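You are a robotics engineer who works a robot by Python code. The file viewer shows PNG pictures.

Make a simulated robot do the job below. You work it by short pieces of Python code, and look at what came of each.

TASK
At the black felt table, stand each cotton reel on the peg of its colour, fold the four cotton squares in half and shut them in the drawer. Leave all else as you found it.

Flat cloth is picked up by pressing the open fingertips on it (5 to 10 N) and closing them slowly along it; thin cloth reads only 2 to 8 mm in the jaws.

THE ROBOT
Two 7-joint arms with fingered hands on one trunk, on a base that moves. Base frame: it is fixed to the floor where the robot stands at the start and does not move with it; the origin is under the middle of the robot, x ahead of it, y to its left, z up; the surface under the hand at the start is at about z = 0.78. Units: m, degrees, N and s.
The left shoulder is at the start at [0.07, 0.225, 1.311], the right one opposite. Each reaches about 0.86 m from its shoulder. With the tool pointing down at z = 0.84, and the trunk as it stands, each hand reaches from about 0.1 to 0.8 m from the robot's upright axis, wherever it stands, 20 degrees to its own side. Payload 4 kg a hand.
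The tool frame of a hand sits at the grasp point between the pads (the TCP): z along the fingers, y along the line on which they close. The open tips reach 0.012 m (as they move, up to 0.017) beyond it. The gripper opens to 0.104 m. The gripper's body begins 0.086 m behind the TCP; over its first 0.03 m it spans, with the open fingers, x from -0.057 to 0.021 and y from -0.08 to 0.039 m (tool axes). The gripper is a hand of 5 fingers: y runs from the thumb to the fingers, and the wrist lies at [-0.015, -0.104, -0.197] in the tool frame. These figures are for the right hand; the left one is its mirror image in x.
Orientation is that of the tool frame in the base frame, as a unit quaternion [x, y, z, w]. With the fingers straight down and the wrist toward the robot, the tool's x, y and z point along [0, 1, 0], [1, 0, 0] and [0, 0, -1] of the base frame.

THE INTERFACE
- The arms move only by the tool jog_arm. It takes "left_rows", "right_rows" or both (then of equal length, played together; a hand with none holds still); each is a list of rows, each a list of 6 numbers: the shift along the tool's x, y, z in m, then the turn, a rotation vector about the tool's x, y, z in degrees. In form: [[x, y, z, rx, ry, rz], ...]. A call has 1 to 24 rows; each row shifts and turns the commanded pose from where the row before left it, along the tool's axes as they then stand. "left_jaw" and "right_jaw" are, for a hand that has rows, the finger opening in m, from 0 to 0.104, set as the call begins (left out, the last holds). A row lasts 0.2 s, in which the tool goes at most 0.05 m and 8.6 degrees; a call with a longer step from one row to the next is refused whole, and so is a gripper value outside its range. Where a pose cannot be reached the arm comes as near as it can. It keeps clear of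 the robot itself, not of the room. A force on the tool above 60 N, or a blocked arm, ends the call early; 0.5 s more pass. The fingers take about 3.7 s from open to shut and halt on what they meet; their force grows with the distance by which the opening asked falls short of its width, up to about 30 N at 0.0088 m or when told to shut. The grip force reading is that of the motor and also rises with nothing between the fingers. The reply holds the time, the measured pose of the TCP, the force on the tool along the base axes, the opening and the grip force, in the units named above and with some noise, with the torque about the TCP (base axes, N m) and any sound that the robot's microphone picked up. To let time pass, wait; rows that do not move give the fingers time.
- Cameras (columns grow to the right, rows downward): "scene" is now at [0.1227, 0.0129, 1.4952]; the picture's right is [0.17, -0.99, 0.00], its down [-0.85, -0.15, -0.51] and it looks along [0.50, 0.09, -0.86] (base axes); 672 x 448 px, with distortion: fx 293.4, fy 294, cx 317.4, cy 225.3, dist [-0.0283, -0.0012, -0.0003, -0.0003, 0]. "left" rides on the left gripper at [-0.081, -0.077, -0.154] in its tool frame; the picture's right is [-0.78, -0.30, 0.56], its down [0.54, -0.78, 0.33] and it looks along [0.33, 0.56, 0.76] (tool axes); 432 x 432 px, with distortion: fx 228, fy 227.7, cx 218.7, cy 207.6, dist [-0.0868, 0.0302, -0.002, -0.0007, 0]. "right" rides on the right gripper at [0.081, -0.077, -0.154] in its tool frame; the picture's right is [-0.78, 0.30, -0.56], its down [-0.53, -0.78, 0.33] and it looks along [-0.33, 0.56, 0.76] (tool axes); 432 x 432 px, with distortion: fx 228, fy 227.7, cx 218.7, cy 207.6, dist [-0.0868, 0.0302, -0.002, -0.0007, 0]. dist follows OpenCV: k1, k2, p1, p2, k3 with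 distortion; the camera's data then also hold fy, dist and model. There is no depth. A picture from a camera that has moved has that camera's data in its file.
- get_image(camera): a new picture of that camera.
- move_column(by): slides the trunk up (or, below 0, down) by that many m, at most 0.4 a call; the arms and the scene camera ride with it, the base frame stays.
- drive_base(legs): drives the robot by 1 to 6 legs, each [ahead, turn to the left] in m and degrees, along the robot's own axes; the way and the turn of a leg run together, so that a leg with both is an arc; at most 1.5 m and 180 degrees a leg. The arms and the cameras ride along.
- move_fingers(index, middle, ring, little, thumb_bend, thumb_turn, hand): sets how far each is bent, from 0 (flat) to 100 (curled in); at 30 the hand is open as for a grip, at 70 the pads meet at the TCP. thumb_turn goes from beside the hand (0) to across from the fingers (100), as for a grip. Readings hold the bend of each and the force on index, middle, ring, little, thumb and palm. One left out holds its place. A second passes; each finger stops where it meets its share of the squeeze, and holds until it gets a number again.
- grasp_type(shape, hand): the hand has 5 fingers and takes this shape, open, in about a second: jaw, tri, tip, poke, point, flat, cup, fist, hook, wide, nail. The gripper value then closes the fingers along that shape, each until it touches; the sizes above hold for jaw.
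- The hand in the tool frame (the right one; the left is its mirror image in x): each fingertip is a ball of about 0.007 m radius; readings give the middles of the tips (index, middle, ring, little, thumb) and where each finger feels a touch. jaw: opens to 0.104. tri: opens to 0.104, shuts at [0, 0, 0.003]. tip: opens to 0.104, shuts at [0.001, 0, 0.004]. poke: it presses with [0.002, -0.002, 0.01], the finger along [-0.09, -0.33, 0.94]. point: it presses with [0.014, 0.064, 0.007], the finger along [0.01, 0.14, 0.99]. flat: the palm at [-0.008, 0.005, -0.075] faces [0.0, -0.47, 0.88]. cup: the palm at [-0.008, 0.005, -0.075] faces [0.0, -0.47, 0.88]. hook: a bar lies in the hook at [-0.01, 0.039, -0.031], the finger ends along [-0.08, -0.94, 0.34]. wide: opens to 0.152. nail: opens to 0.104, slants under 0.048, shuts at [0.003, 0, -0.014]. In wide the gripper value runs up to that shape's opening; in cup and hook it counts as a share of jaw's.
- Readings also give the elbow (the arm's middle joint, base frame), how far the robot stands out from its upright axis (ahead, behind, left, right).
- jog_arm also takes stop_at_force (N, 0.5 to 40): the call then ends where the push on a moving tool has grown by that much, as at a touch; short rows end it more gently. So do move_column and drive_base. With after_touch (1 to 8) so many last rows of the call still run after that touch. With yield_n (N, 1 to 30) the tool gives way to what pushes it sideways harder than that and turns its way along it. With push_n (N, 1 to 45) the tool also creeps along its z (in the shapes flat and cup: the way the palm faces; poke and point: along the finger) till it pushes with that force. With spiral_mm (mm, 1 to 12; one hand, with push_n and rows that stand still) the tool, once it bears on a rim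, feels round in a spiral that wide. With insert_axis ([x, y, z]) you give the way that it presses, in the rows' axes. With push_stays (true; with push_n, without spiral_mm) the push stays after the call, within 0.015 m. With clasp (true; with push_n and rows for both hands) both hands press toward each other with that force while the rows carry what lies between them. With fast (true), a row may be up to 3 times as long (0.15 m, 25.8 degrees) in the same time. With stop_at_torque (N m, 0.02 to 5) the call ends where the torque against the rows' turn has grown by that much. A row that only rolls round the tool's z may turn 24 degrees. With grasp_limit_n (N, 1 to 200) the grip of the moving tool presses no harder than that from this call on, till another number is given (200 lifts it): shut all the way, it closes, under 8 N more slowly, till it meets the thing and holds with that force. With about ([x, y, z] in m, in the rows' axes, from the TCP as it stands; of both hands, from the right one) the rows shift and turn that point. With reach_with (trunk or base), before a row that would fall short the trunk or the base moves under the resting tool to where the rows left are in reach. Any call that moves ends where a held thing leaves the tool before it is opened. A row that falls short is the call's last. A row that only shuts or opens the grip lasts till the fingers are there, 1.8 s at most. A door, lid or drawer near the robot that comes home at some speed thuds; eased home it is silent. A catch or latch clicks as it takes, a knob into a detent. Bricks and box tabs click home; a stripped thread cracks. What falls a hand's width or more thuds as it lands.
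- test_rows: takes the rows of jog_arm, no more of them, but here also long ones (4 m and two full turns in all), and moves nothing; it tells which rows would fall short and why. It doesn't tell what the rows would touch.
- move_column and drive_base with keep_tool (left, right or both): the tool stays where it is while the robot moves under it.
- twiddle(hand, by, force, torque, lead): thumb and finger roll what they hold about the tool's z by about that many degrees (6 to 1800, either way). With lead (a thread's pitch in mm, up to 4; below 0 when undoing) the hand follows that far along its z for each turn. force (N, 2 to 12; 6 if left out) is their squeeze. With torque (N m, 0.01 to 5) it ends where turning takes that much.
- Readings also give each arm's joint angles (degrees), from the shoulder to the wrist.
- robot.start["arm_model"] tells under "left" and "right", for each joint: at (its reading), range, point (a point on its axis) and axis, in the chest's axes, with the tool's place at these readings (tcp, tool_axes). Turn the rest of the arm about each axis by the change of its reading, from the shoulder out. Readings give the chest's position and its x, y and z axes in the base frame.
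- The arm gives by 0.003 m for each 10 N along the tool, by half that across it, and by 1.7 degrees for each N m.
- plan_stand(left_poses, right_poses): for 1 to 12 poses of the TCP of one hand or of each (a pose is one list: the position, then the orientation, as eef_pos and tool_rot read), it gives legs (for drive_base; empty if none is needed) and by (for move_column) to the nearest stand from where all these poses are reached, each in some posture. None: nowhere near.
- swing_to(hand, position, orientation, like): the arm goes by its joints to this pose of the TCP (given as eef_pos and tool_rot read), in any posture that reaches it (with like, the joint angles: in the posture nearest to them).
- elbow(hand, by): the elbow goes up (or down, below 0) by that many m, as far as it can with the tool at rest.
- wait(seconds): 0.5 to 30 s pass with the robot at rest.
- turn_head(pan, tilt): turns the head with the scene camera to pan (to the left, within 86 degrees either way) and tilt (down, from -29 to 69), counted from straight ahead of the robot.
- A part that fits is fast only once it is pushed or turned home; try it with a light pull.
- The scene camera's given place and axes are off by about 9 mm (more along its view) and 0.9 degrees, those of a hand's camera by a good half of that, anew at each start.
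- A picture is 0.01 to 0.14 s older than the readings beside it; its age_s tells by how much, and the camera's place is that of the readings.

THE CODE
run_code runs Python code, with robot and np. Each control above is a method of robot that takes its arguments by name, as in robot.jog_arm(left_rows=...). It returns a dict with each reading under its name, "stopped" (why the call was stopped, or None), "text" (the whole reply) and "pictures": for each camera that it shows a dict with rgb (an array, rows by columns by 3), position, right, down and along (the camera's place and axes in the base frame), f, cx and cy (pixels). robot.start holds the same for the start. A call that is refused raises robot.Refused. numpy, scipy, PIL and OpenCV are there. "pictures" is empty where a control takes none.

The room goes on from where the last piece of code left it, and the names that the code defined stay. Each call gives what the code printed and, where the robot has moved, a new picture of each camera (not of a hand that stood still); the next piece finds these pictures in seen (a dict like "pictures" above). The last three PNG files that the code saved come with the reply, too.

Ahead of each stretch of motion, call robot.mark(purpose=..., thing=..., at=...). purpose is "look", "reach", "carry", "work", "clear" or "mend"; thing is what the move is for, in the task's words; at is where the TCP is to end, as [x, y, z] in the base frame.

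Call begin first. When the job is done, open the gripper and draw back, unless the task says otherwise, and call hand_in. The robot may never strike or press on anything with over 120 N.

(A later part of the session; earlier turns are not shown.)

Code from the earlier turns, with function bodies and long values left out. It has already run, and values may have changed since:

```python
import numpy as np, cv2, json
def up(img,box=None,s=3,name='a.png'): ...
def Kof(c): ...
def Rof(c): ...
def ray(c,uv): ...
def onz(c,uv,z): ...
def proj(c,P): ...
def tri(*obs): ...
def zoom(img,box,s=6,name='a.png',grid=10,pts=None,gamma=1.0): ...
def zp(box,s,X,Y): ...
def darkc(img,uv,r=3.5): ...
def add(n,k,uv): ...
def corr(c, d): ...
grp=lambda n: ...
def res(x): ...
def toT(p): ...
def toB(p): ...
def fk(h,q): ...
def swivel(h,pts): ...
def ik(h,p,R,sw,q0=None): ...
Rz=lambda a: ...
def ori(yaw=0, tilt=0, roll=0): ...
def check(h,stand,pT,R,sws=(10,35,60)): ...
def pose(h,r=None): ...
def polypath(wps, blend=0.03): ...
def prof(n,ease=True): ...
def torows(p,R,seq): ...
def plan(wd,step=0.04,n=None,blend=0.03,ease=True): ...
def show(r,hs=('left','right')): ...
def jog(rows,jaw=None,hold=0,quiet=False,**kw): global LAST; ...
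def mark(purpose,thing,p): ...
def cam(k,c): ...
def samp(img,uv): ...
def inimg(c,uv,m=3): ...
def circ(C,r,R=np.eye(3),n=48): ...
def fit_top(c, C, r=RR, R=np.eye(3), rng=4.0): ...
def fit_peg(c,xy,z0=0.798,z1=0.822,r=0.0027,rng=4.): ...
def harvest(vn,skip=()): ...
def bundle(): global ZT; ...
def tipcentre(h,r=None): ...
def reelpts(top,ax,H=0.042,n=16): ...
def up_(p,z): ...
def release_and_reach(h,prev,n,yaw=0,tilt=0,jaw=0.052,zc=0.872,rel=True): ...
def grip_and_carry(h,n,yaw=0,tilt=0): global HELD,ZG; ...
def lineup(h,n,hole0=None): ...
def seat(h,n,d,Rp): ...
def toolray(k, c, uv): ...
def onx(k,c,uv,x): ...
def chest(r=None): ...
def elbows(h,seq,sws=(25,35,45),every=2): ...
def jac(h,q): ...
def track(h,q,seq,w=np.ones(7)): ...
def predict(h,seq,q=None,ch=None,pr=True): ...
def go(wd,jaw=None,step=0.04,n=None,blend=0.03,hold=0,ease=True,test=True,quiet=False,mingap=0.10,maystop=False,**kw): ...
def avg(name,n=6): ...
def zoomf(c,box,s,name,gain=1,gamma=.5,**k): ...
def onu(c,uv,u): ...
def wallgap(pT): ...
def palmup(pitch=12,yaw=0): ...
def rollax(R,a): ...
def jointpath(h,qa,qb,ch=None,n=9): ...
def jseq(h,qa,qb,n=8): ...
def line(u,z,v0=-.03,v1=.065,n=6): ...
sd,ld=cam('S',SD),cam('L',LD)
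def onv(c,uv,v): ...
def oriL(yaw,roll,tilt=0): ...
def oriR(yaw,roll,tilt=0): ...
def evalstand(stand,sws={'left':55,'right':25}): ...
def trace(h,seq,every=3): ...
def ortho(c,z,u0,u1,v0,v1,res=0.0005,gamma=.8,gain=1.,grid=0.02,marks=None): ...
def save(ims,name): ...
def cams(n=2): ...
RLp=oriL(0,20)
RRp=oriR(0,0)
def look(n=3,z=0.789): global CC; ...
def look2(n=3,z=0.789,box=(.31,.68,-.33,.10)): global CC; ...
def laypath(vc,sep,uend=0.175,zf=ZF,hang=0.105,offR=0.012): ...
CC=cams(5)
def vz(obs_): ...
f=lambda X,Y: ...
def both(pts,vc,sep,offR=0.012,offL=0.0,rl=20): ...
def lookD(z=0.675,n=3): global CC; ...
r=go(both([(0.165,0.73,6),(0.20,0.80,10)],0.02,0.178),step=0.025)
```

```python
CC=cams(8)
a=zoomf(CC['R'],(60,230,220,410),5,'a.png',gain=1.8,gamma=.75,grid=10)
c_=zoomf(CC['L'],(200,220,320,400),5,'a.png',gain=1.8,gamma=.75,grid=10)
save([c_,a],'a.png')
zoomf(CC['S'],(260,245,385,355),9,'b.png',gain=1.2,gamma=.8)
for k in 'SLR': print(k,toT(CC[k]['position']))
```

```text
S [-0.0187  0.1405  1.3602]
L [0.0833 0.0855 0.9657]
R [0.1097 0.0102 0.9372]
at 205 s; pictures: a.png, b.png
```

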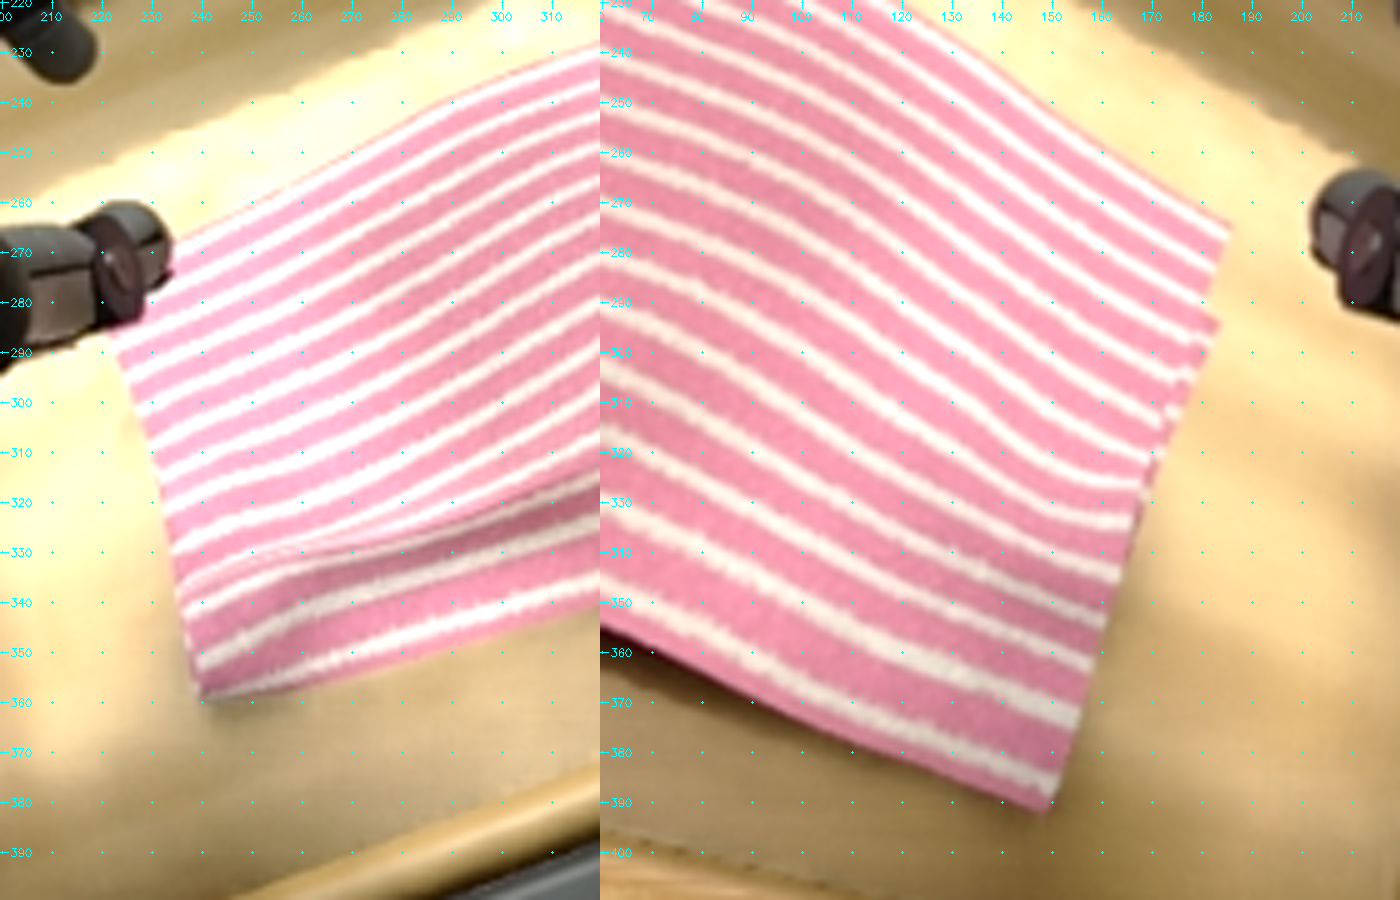

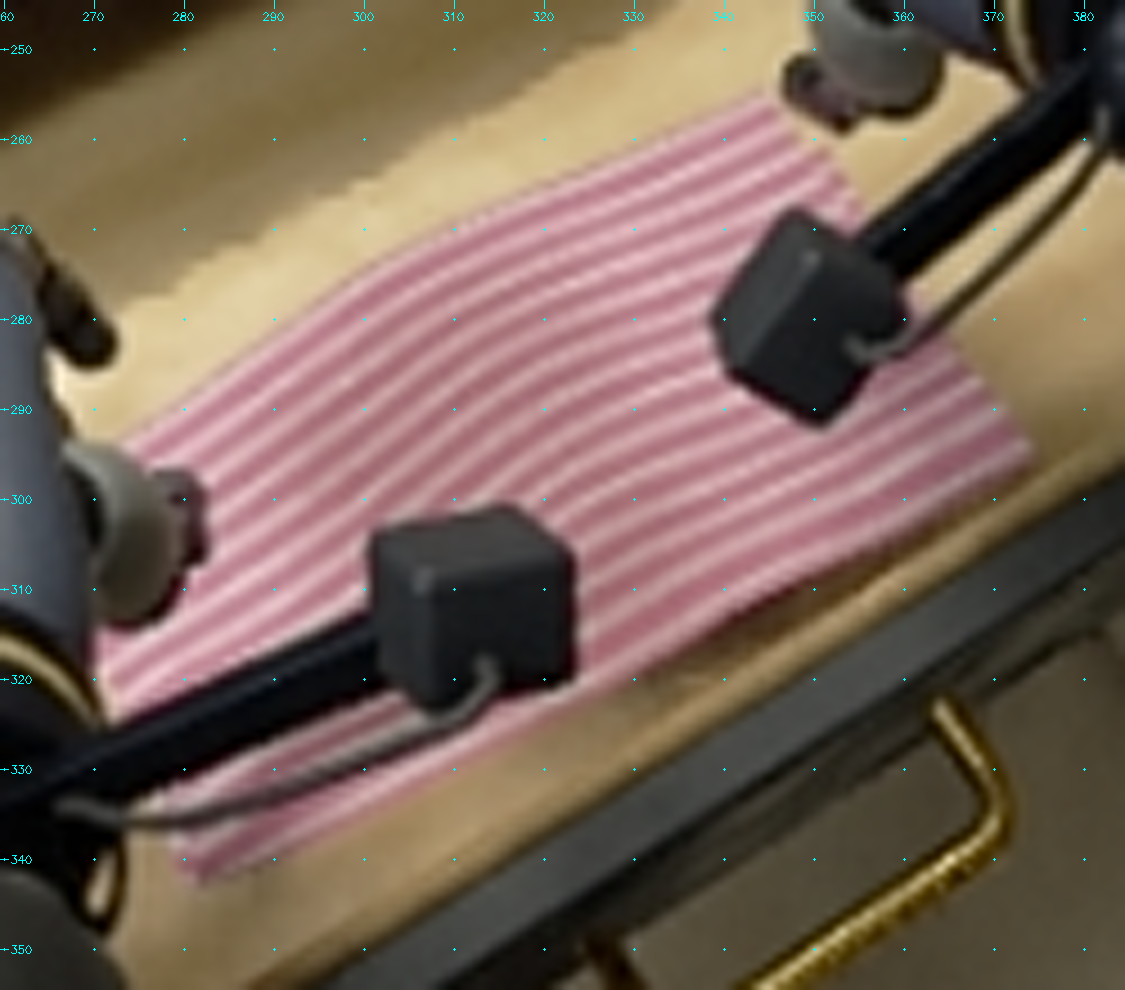

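```python
mark('reach','red checked cotton square',toB([0.48,-0.22,0.795]))
r=go({'left':[(toB([0.28,0.05,0.87]),oriL(0,20,6)),(toB([0.44,-0.035,0.865]),RLp)],'right':[(toB([0.29,-0.12,0.87]),oriR(0,0,6)),(toB([0.44,-0.205,0.865]),RRp)]},jaw=0.058,step=0.035,blend=0.05)
def lookT(z=0.786,n=4):
    global CC
    CC=cams(n)
    save([ortho(CC[k],z,.32,.68,-.33,.03) for k in 'LR'],'a.png')
lookT()
zoomf(CC['S'],(240,100,390,220),8,'b.png',gain=1.0,gamma=.85)
```

```text
pred right elbow gap 0.099 at [-0.009 -0.213  0.93 ] wrist gap 0.085 low [-0.195 -0.179  0.878] end sw 31 margin j4 14 q [ 46.  16. -27.  76.  33. -75.  -0.]
Traceback (most recent call last):
  File "code82", line 3, in <module>
    r=go({'left':[(toB([0.28,0.05,0.87]),oriL(0,20,6)),(toB([0.44,-0.035,0.865]),RLp)],'right':[(toB([0.29,-0.12,0.87]),oriR(0,0,6)),(toB([0.44,-0.205,0.865]),RRp)]},jaw=0.058,step=0.035,blend=0.05)
  File "code28", line 15, in go
    if g<mingap or gw<0.06: raise RuntimeError('too near the wall %.3f %.3f'%(g,gw))
                            ^^^^^^^^^^^^^^^^^^^^^^^^^^^^^^^^^^^^^^^^^^^^^^^^^^^^^^^^
RuntimeError: too near the wall 0.099 0.085
at 205 s; pictures: none, as the robot has not moved
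```

```python
wd={'left':[(toB([0.28,0.10,0.86]),oriL(0,20,4)),(toB([0.40,0.05,0.865]),RLp),(toB([0.45,-0.03,0.865]),RLp)],'right':[(toB([0.29,-0.075,0.86]),oriR(0,0,4)),(toB([0.40,-0.125,0.865]),oriR(-4,0)),(toB([0.45,-0.205,0.865]),oriR(-3,0))]}
r=go(wd,jaw=0.058,step=0.035,blend=0.05)
def lookT(z=0.786,n=4):
    global CC
    CC=cams(n)
    save([ortho(CC[k],z,.32,.68,-.33,.03) for k in 'LR'],'a.png')
lookT()
zoomf(CC['S'],(240,100,390,220),8,'b.png',gain=1.0,gamma=.85)
```

```text
pred right elbow gap 0.115 at [ 0.051 -0.197  0.964] wrist gap 0.090 low [-0.162 -0.177  0.874] end sw 28 margin j4 14 q [ 46.  13. -26.  74.  28. -75.   1.]
left T [ 0.45   -0.0295  0.8637] y [ 1.     0.001 -0.002] z [-0.002 -0.34  -0.94 ] w 0.0547 grip 0.0 F [-1.0, 0.4, -0.5] ff [0.0, 0.1, 0.1, 0.0, 0.0, 0.1] elbowT [0.247 0.325 0.934] sw 34 q [40.5, 9.4, -44.5, 92.2, 6.8, -84.4, 74.5]
right T [ 0.4497 -0.2052  0.8655] y [ 0.999 -0.053  0.003] z [ 0.003 -0.    -1.   ] w 0.0563 grip 0.0 F [-0.1, 2.0, 0.4] ff [0.0, 0.0, 0.0, 0.1, 0.0, 0.1] elbowT [ 0.051 -0.196  0.963] sw 27 q [46.1, 13.2, -25.3, 74.0, 28.2, -74.8, 1.4]
  > left joints allow a turn about the tool's z of: [170.0, -60.0]
  > right joints allow a turn about the tool's z of: [110.0, -70.0]
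  > stops so far: 1
at 207 s; pictures: scene, right, left, a.png, b.png
```

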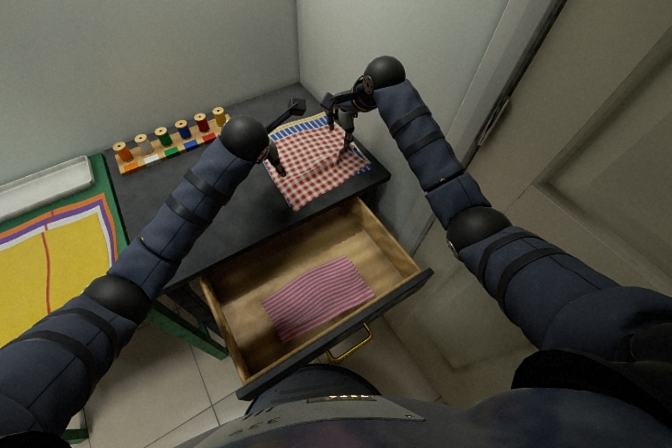

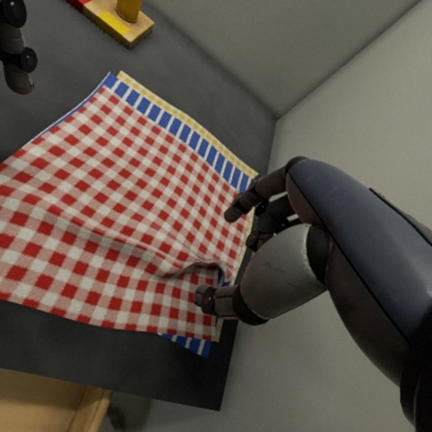

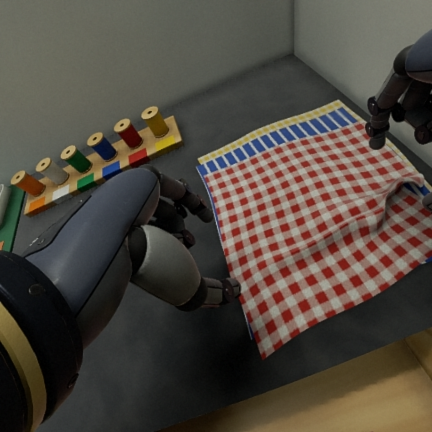

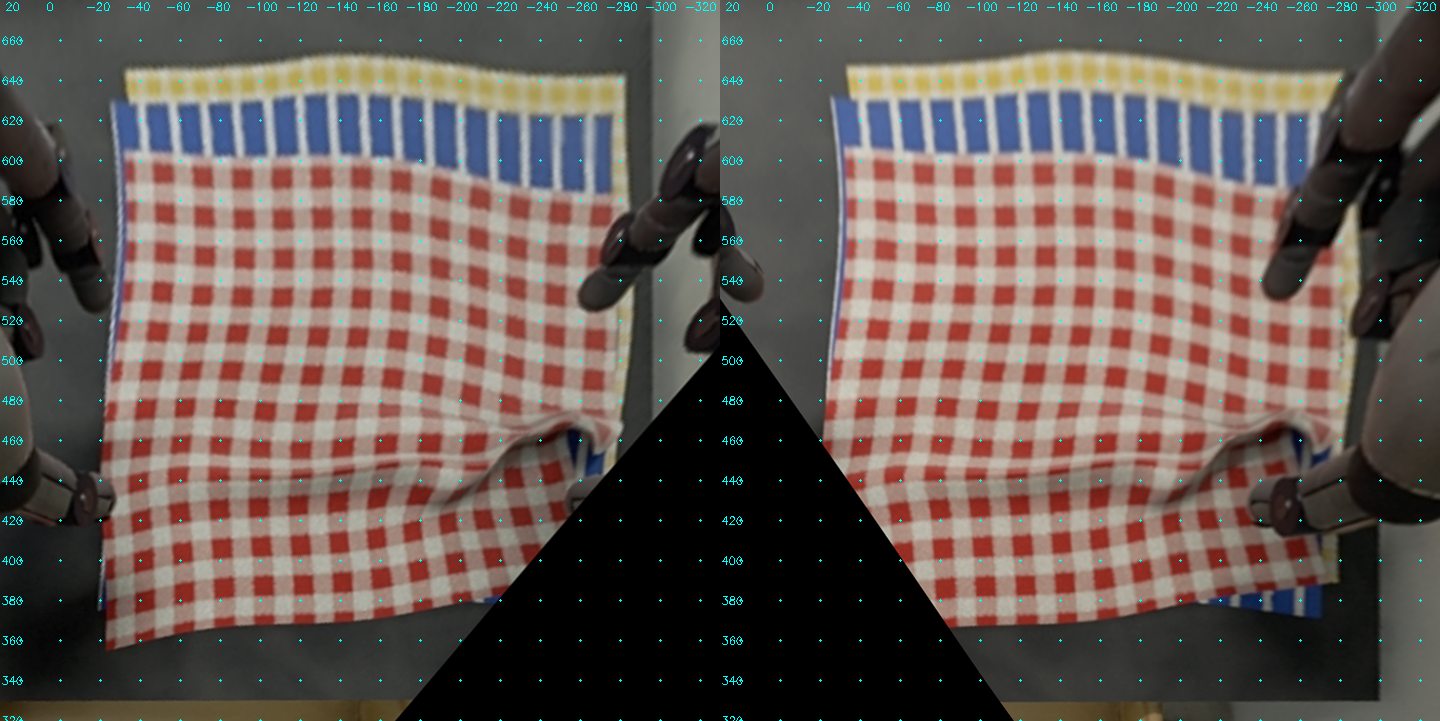

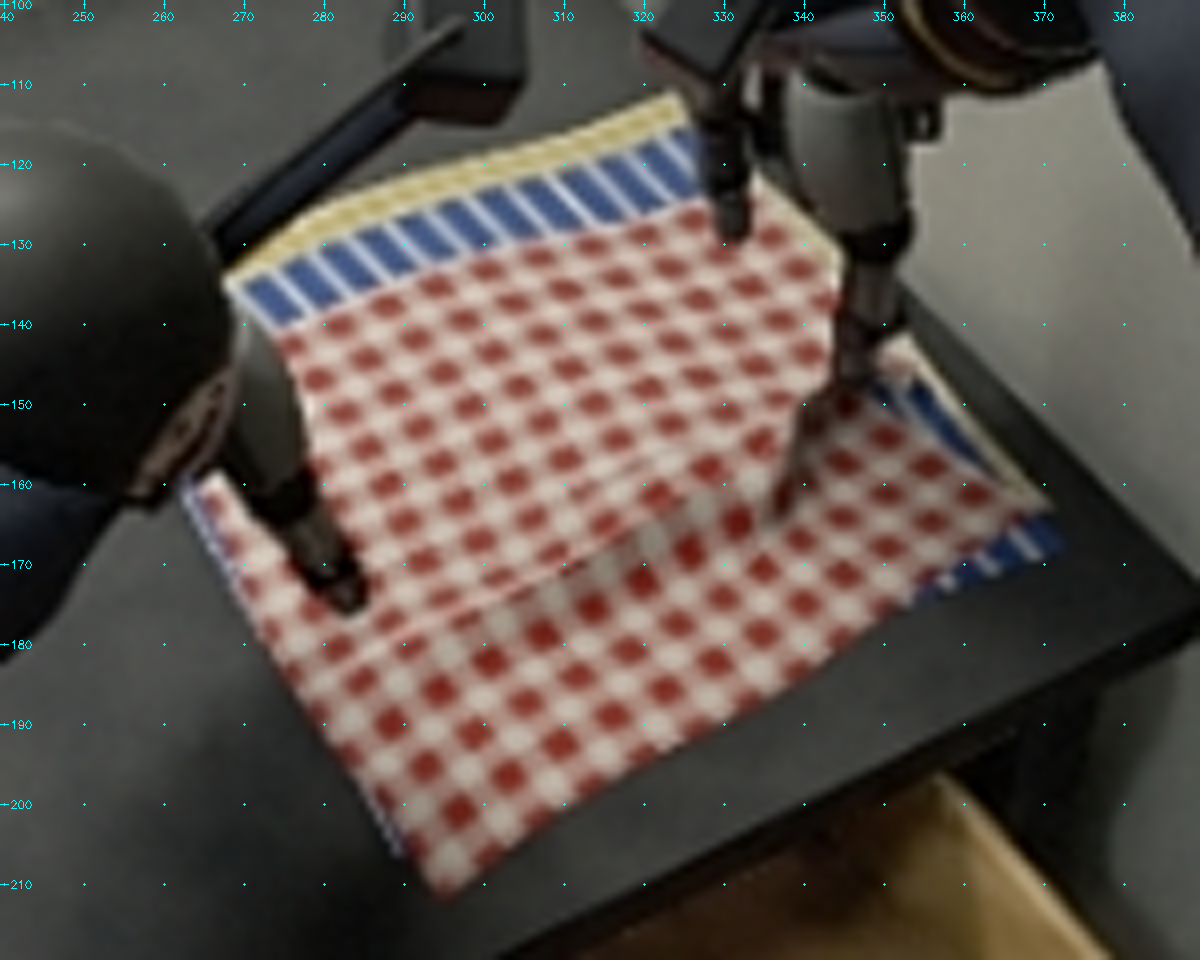

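```python
Rs=oriR(-15,0)
mark('mend','red checked cotton square',toB([0.363,-0.222,0.793]))
wd={'right':[(toB([0.412,-0.218,0.845]),Rs),(toB([0.408,-0.222,0.815]),Rs)]}
rows,seq=plan({'right':wd['right']+[(toB([0.408,-0.222,0.794]),Rs),(toB([0.363,-0.222,0.794]),Rs)]}); g,gw,_=predict('right',seq['right'])
assert g>0.1
r=go(wd,n=8,jaw=0.014,blend=0.015)
r=go({'right':[(toB([0.408,-0.222,0.796]),Rs)]},n=2,quiet=True)
r=jog({'right':[[0]*6]*5},push_n=4)
pr,_=pose('right')
r=go({'right':[(pr+toB([-0.044,0,0]),Rs)]},step=0.008,push_n=4)
lookT()
```

```text
pred right elbow gap 0.112 at [-0.04  -0.2    0.906] wrist gap 0.079 low [-0.04  -0.2    0.906] end sw 30 margin j2 37 q [ 28.  20. -23.  91.  20. -73.  15.]
  pred right elbow gap 0.115 at [ 0.034 -0.197  0.948] wrist gap 0.091 low [ 0.005 -0.194  0.926] end sw 28 margin j2 36 q [ 36.  16. -24.  82.  19. -73.  14.]
right T [ 0.4084 -0.2216  0.815 ] y [ 0.966 -0.259  0.001] z [ 0.002  0.001 -1.   ] w 0.0126 grip 0.1 F [1.9, 0.3, 1.7] ff [0.0, 0.0, 0.1, 0.0, 0.0, 0.0] elbowT [ 0.005 -0.194  0.926] sw 28 q [36.0, 15.8, -24.0, 81.9, 19.3, -73.3, 13.6]
  > right joints allow a turn about the tool's z of: [110.0, -90.0]
  > stops so far: 1
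right T [ 0.4087 -0.2224  0.7934] y [ 0.966 -0.259  0.001] z [ 0.002  0.001 -1.   ] w 0.016 grip 0.0 F [-2.3, 0.5, 1.7] ff [0.0, 0.0, 0.0, 0.0, 0.0, 0.0] elbowT [ 0.001 -0.189  0.921] sw 28 q [34.8, 15.4, -24.3, 79.5, 18.7, -70.0, 13.2]
  > right joints allow a turn about the tool's z of: [110.0, -80.0]
  > stops so far: 1
  pred right elbow gap 0.113 at [-0.039 -0.199  0.906] wrist gap 0.079 low [-0.039 -0.199  0.906] end sw 30 margin j2 39 q [ 28.  20. -23.  90.  20. -73.  14.]
right T [ 0.3644 -0.2232  0.7931] y [ 0.966 -0.259  0.002] z [ 0.001 -0.004 -1.   ] w 0.0129 grip 0.0 F [2.0, 1.2, 2.9] ff [0.1, 0.1, 0.1, 0.0, 0.0, 0.0] elbowT [-0.039 -0.198  0.906] sw 30 q [28.1, 19.7, -22.6, 90.3, 19.5, -73.0, 14.4]
  > right joints allow a turn about the tool's z of: [140.0, -110.0]
  > stops so far: 1
at 214 s; pictures: scene, right, a.png
```

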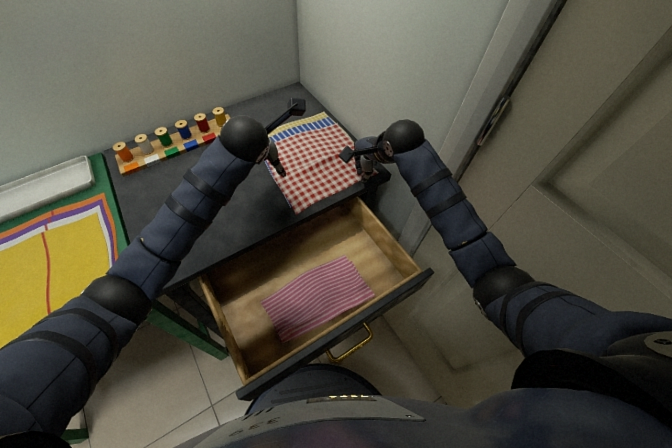

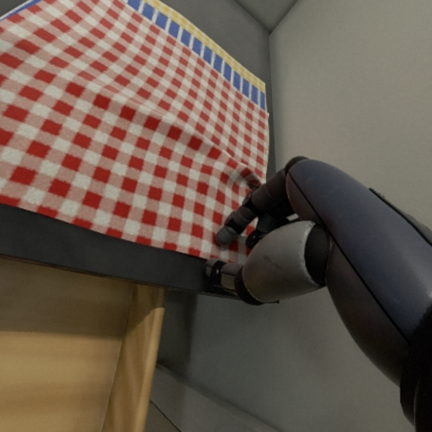

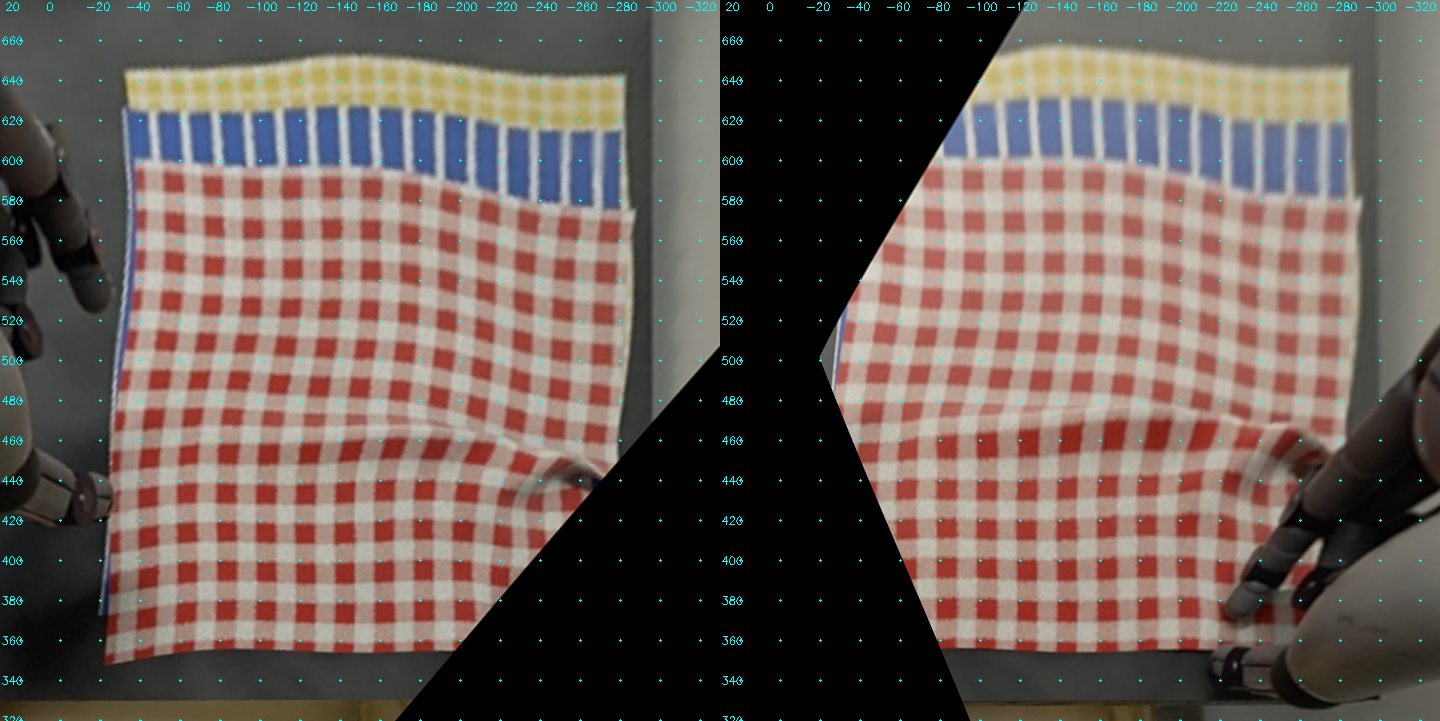

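```python
pr,_=pose('right')
r=go({'right':[(pr+toB([-0.02,0,-0.0008]),Rs)]},step=0.006,push_n=5)
lookT()
```

```text
pred right elbow gap 0.110 at [-0.058 -0.202  0.901] wrist gap 0.077 low [-0.058 -0.202  0.901] end sw 30 margin j6 41 q [ 25.  22. -22.  95.  20. -74.  15.]
right T [ 0.3455 -0.2218  0.7929] y [ 0.966 -0.258  0.004] z [ 0.004  0.001 -1.   ] w 0.0126 grip 0.0 F [1.7, -0.2, 8.4] ff [0.6, 0.0, 0.0, 0.1, 0.1, 0.1] elbowT [-0.057 -0.201  0.901] sw 30 q [25.1, 21.4, -21.7, 94.6, 20.1, -73.8, 15.0]
  > right joints allow a turn about the tool's z of: [150.0, -120.0]
  > stops so far: 1
at 216 s; pictures: scene, right, a.png
```

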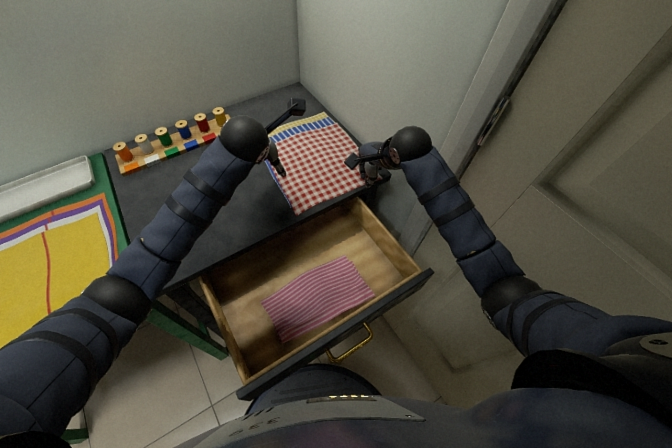

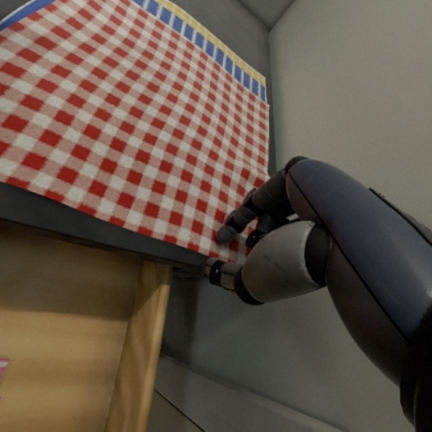

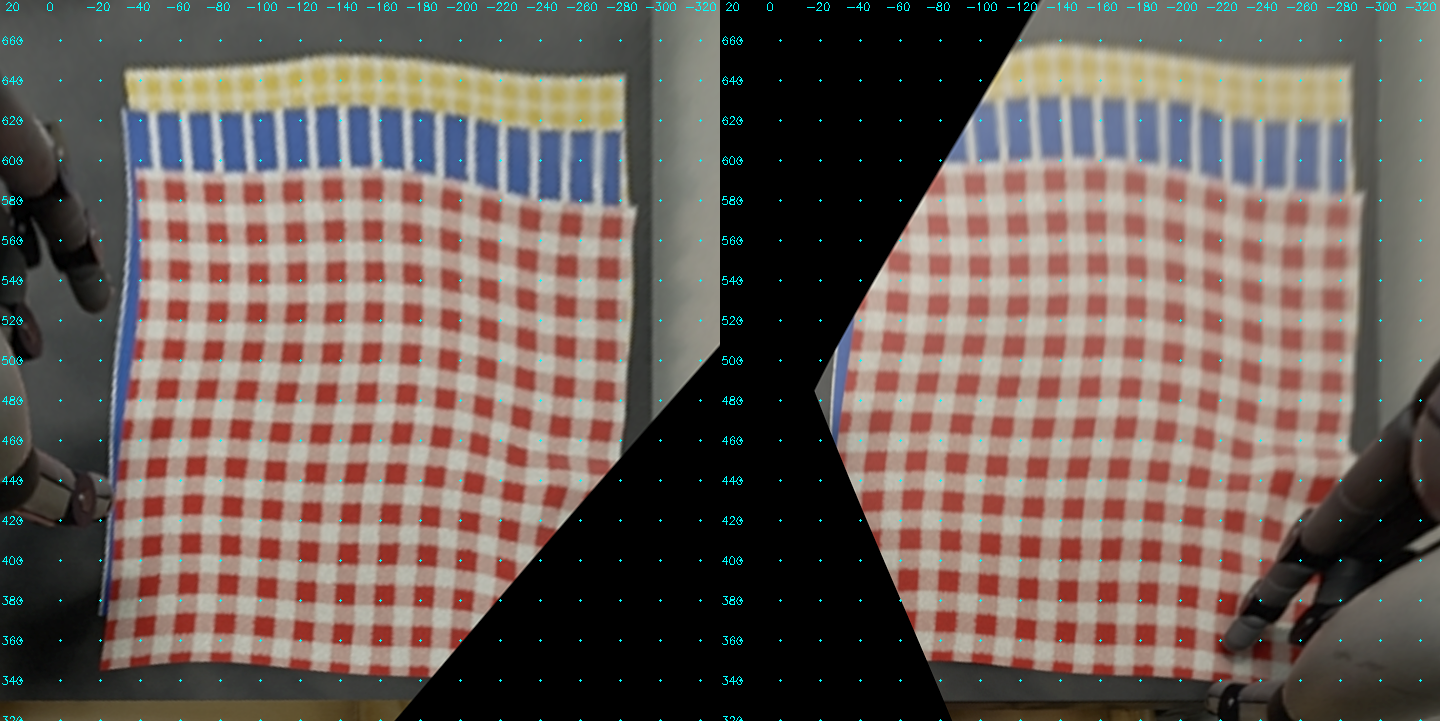

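```python
def setdown(name,PL,PR,yaw=0,zc=0.7945,zh=0.815,w=0.056,via=None,n=None):
    global RL_,RR_
    RL_,RR_=oriL(yaw,20),oriR(yaw,0)
    mark('reach',name,toB([*PR,zc]))
    wd={'left':[(toB([PL[0],PL[1]+0.001,zh]),RL_)],'right':[(toB([*PR,zh]),RR_)]}
    if via:
        for h in via: wd[h]=via[h]+wd[h]
    r=go(wd,jaw=w,n=n,step=0.03,blend=0.025)
    r=go({'left':[(toB([PL[0],PL[1]+0.001,zc+0.001]),RL_)],'right':[(toB([*PR,zc+0.001]),RR_)]},step=0.01,quiet=True)
    return jog({'left':[[0]*6]*7,'right':[[0]*6]*7},push_n=6)
pr,_=pose('right')
r=go({'right':[(pr+toB([0.005,0,0.025]),Rs)]},n=2,quiet=True)
r=setdown('red checked cotton square',(0.475,-0.062),(0.464,-0.231),yaw=-4,via={'right':[(toB([0.42,-0.226,0.835]),oriR(-8,0))]},n=9)
print(r['left_mean force'],r['right_mean force'])
lookT()
```

```text
pred right elbow gap 0.106 at [-0.031 -0.206  0.914] wrist gap 0.066 low [-0.042 -0.206  0.909] end sw 28 margin j2 35 q [ 47.  12. -26.  62.  29. -65.  -3.]
left T [ 0.4752 -0.0605  0.8151] y [ 0.998 -0.064  0.001] z [-0.021 -0.339 -0.94 ] w 0.0566 grip 0.1 F [-1.2, 0.0, -0.2] ff [0.1, 0.0, 0.0, 0.1, 0.1, 0.0] elbowT [0.245 0.303 0.937] sw 34 q [41.8, 5.9, -45.7, 77.4, 7.2, -71.3, 71.0]
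right T [ 0.4638 -0.2314  0.8157] y [ 0.997 -0.073  0.003] z [ 0.002 -0.006 -1.   ] w 0.0551 grip 0.1 F [0.7, -1.8, 1.1] ff [0.0, 0.1, 0.0, 0.0, 0.0, 0.1] elbowT [ 0.054 -0.193  0.964] sw 28 q [46.6, 12.4, -25.5, 62.3, 28.7, -65.2, -2.9]
  > left joints allow a turn about the tool's z of: [120.0, -70.0]
  > right joints allow a turn about the tool's z of: [90.0, -50.0]
  > stops so far: 1
left T [ 0.4745 -0.0627  0.7927] y [ 0.997 -0.076 -0.002] z [-0.028 -0.343 -0.939] w 0.0556 grip 0.1 F [-0.3, 2.9, 6.4] ff [0.1, 0.0, 0.0, 0.0, 0.0, 0.1] elbowT [0.24  0.302 0.933] sw 34 q [40.7, 5.2, -46.0, 74.1, 6.5, -67.4, 70.8]
right T [ 0.4636 -0.2305  0.7928] y [ 0.997 -0.073 -0.004] z [-0.004 -0.001 -1.   ] w 0.0554 grip 0.0 F [-2.1, -0.7, 4.2] ff [0.1, 0.0, 0.1, 0.0, 0.0, 0.1] elbowT [ 0.055 -0.188  0.961] sw 27 q [45.9, 11.6, -25.7, 58.9, 28.7, -62.0, -4.0]
  > left joints allow a turn about the tool's z of: [60.0, -60.0]
  > right joints allow a turn about the tool's z of: [90.0, -40.0]
  > stops so far: 1
[-0.53, 1.84, 4.31] [-1.1, -0.27, 3.7]
at 222 s; pictures: scene, right, left, a.png
```

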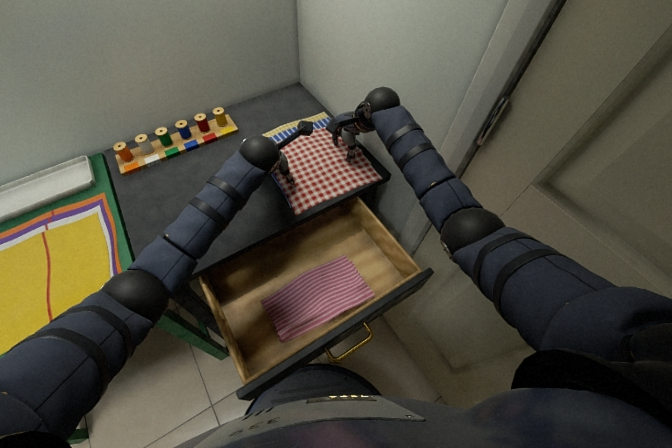

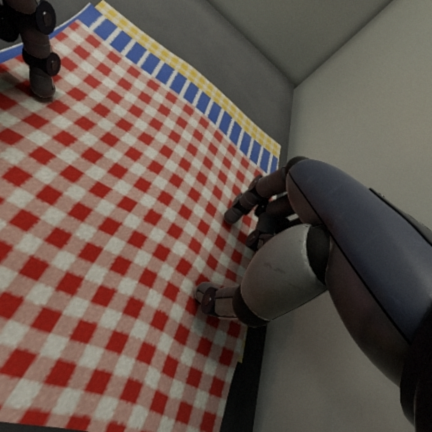

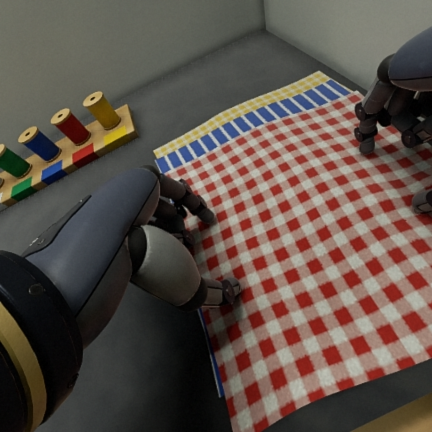

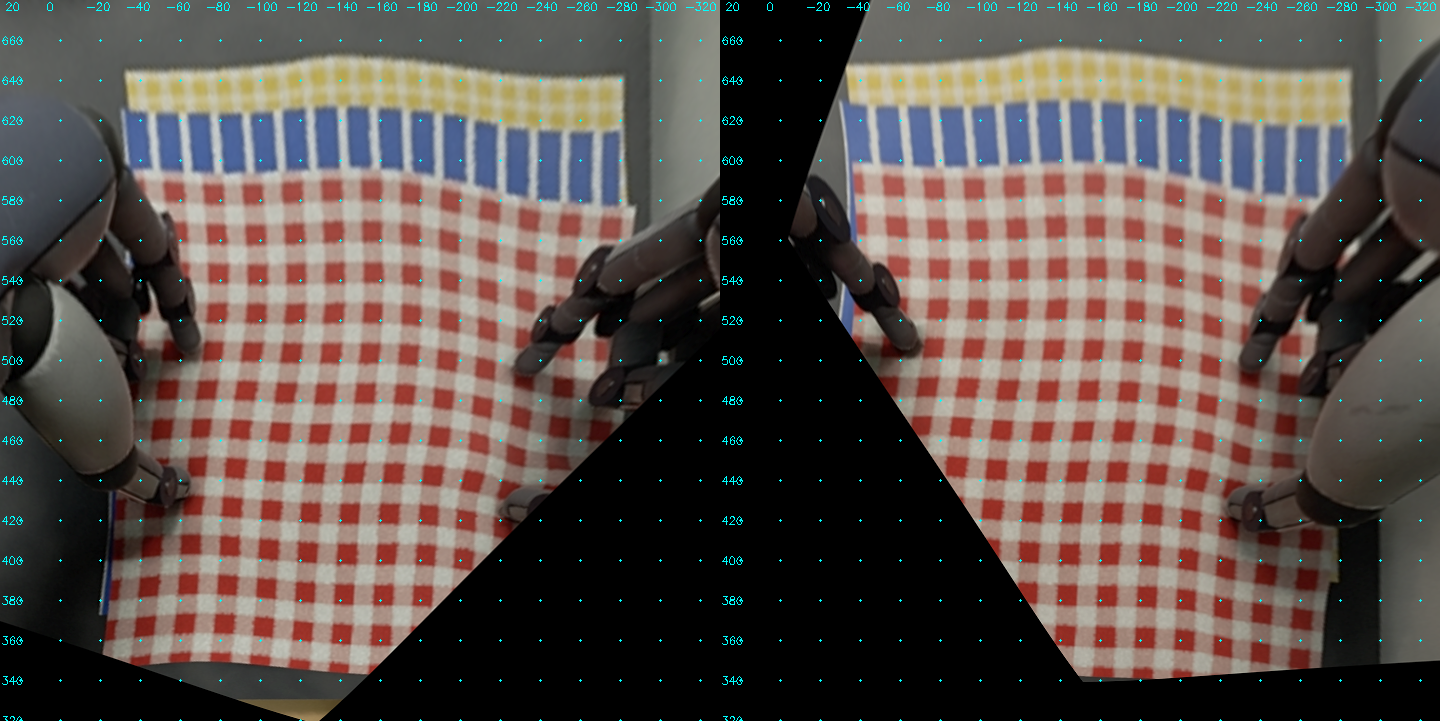

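```python
mark('work','red checked cotton square',pose('right')[0])
r=jog({'left':[[0]*6]*8,'right':[[0]*6]*8},jaw=0.0,push_n=6,grasp_limit_n=20)
print(r['left_fingertips'][0::4],r['right_fingertips'][0::4])
lookT()
```

```text
left T [ 0.4726 -0.0651  0.7922] y [ 0.997 -0.076  0.001] z [-0.025 -0.346 -0.938] w 0.0002 grip 19.9 F [-1.8, -0.7, 6.6] ff [0.0, 0.0, 0.0, 0.1, 0.0, 0.1] elbowT [0.239 0.3   0.932] sw 34 q [40.6, 4.9, -46.1, 73.8, 6.2, -67.1, 71.0]
right T [ 0.463  -0.2294  0.7935] y [ 0.997 -0.073 -0.003] z [-0.003  0.    -1.   ] w 0.0 grip 19.9 F [-1.3, 2.1, 6.0] ff [0.1, 0.0, 0.0, 0.0, 0.0, 0.0] elbowT [ 0.055 -0.188  0.961] sw 27 q [46.0, 11.5, -25.7, 58.9, 28.7, -62.0, -4.0]
  > left joints allow a turn about the tool's z of: [60.0, -60.0]
  > right joints allow a turn about the tool's z of: [90.0, -40.0]
  > stops so far: 1
[[-0.0038, -0.0067, -0.0002], [0.0001, -0.0206, 0.0018]] [[0.0017, 0.0027, 0.0038], [-0.0003, -0.0106, 0.0046]]
at 227 s; pictures: scene, right, left, a.png
```

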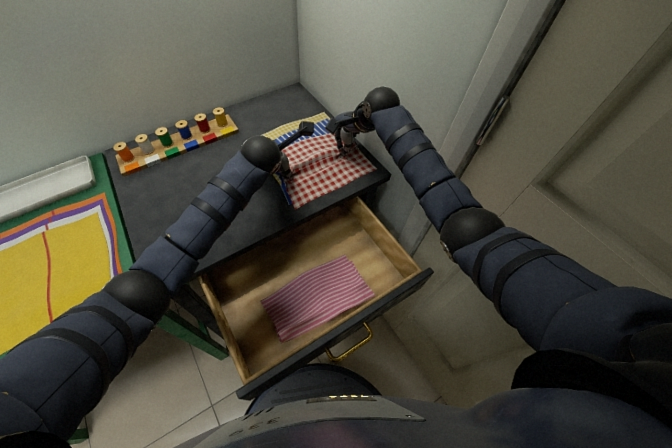

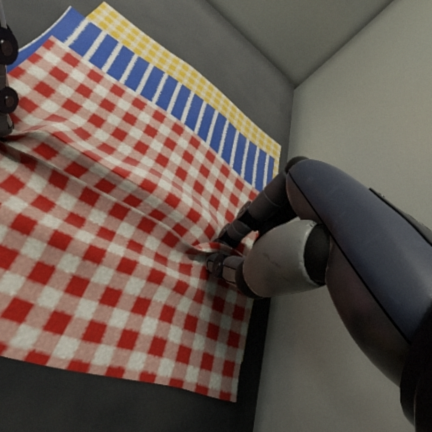

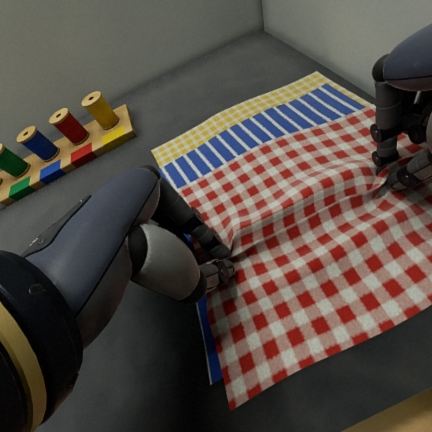

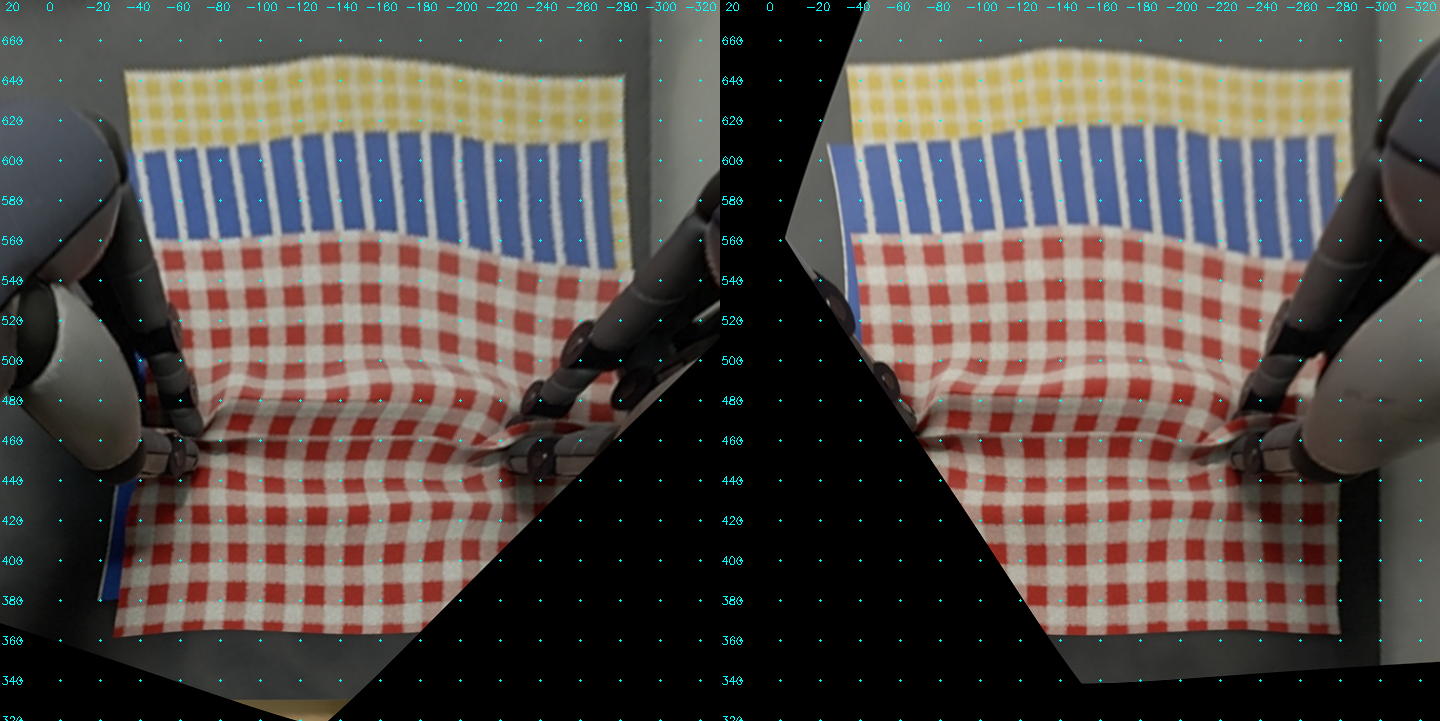

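```python
pl,_=pose('left'); pr,_=pose('right')
mark('work','red checked cotton square',pr+[0,0,0.125])
r=go({'left':[(pl+toB([0.003,0,0.028]),RL_)],'right':[(pr+[0,0,0.028],RR_)]},step=0.01)
print(r['left_fingertips'][0::4],r['right_fingertips'][0::4])
lookT()
zoomf(CC['S'],(240,100,390,220),8,'b.png',gain=1.0,gamma=.85)
```

```text
pred right elbow gap 0.120 at [ 0.055 -0.192  0.967] wrist gap 0.068 low [ 0.053 -0.188  0.962] end sw 28 margin j2 35 q [ 47.  12. -25.  62.  29. -66.  -3.]
left T [ 0.4785 -0.0644  0.8143] y [ 0.997 -0.073  0.002] z [-0.023 -0.339 -0.94 ] w 0.0 grip 20.2 F [-1.3, -0.7, -1.8] ff [0.0, 0.0, 0.0, 0.0, 0.0, 0.0] elbowT [0.246 0.299 0.938] sw 34 q [42.1, 5.1, -45.1, 75.9, 7.1, -70.5, 69.9]
right T [ 0.4643 -0.2309  0.8171] y [ 0.998 -0.067  0.002] z [ 0.002  0.004 -1.   ] w 0.0 grip 20.0 F [-0.8, 1.2, 0.2] ff [0.0, 0.1, 0.0, 0.0, 0.0, 0.0] elbowT [ 0.055 -0.193  0.965] sw 27 q [46.8, 12.3, -25.3, 62.2, 29.2, -65.5, -3.3]
  > left joints allow a turn about the tool's z of: [120.0, -70.0]
  > right joints allow a turn about the tool's z of: [90.0, -50.0]
  > stops so far: 1
[[-0.0028, -0.0071, 0.0005], [-0.0002, -0.0197, 0.0031]] [[0.0017, 0.0027, 0.0038], [-0.0003, -0.0106, 0.0046]]
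at 228 s; pictures: scene, right, left, a.png, b.png
```

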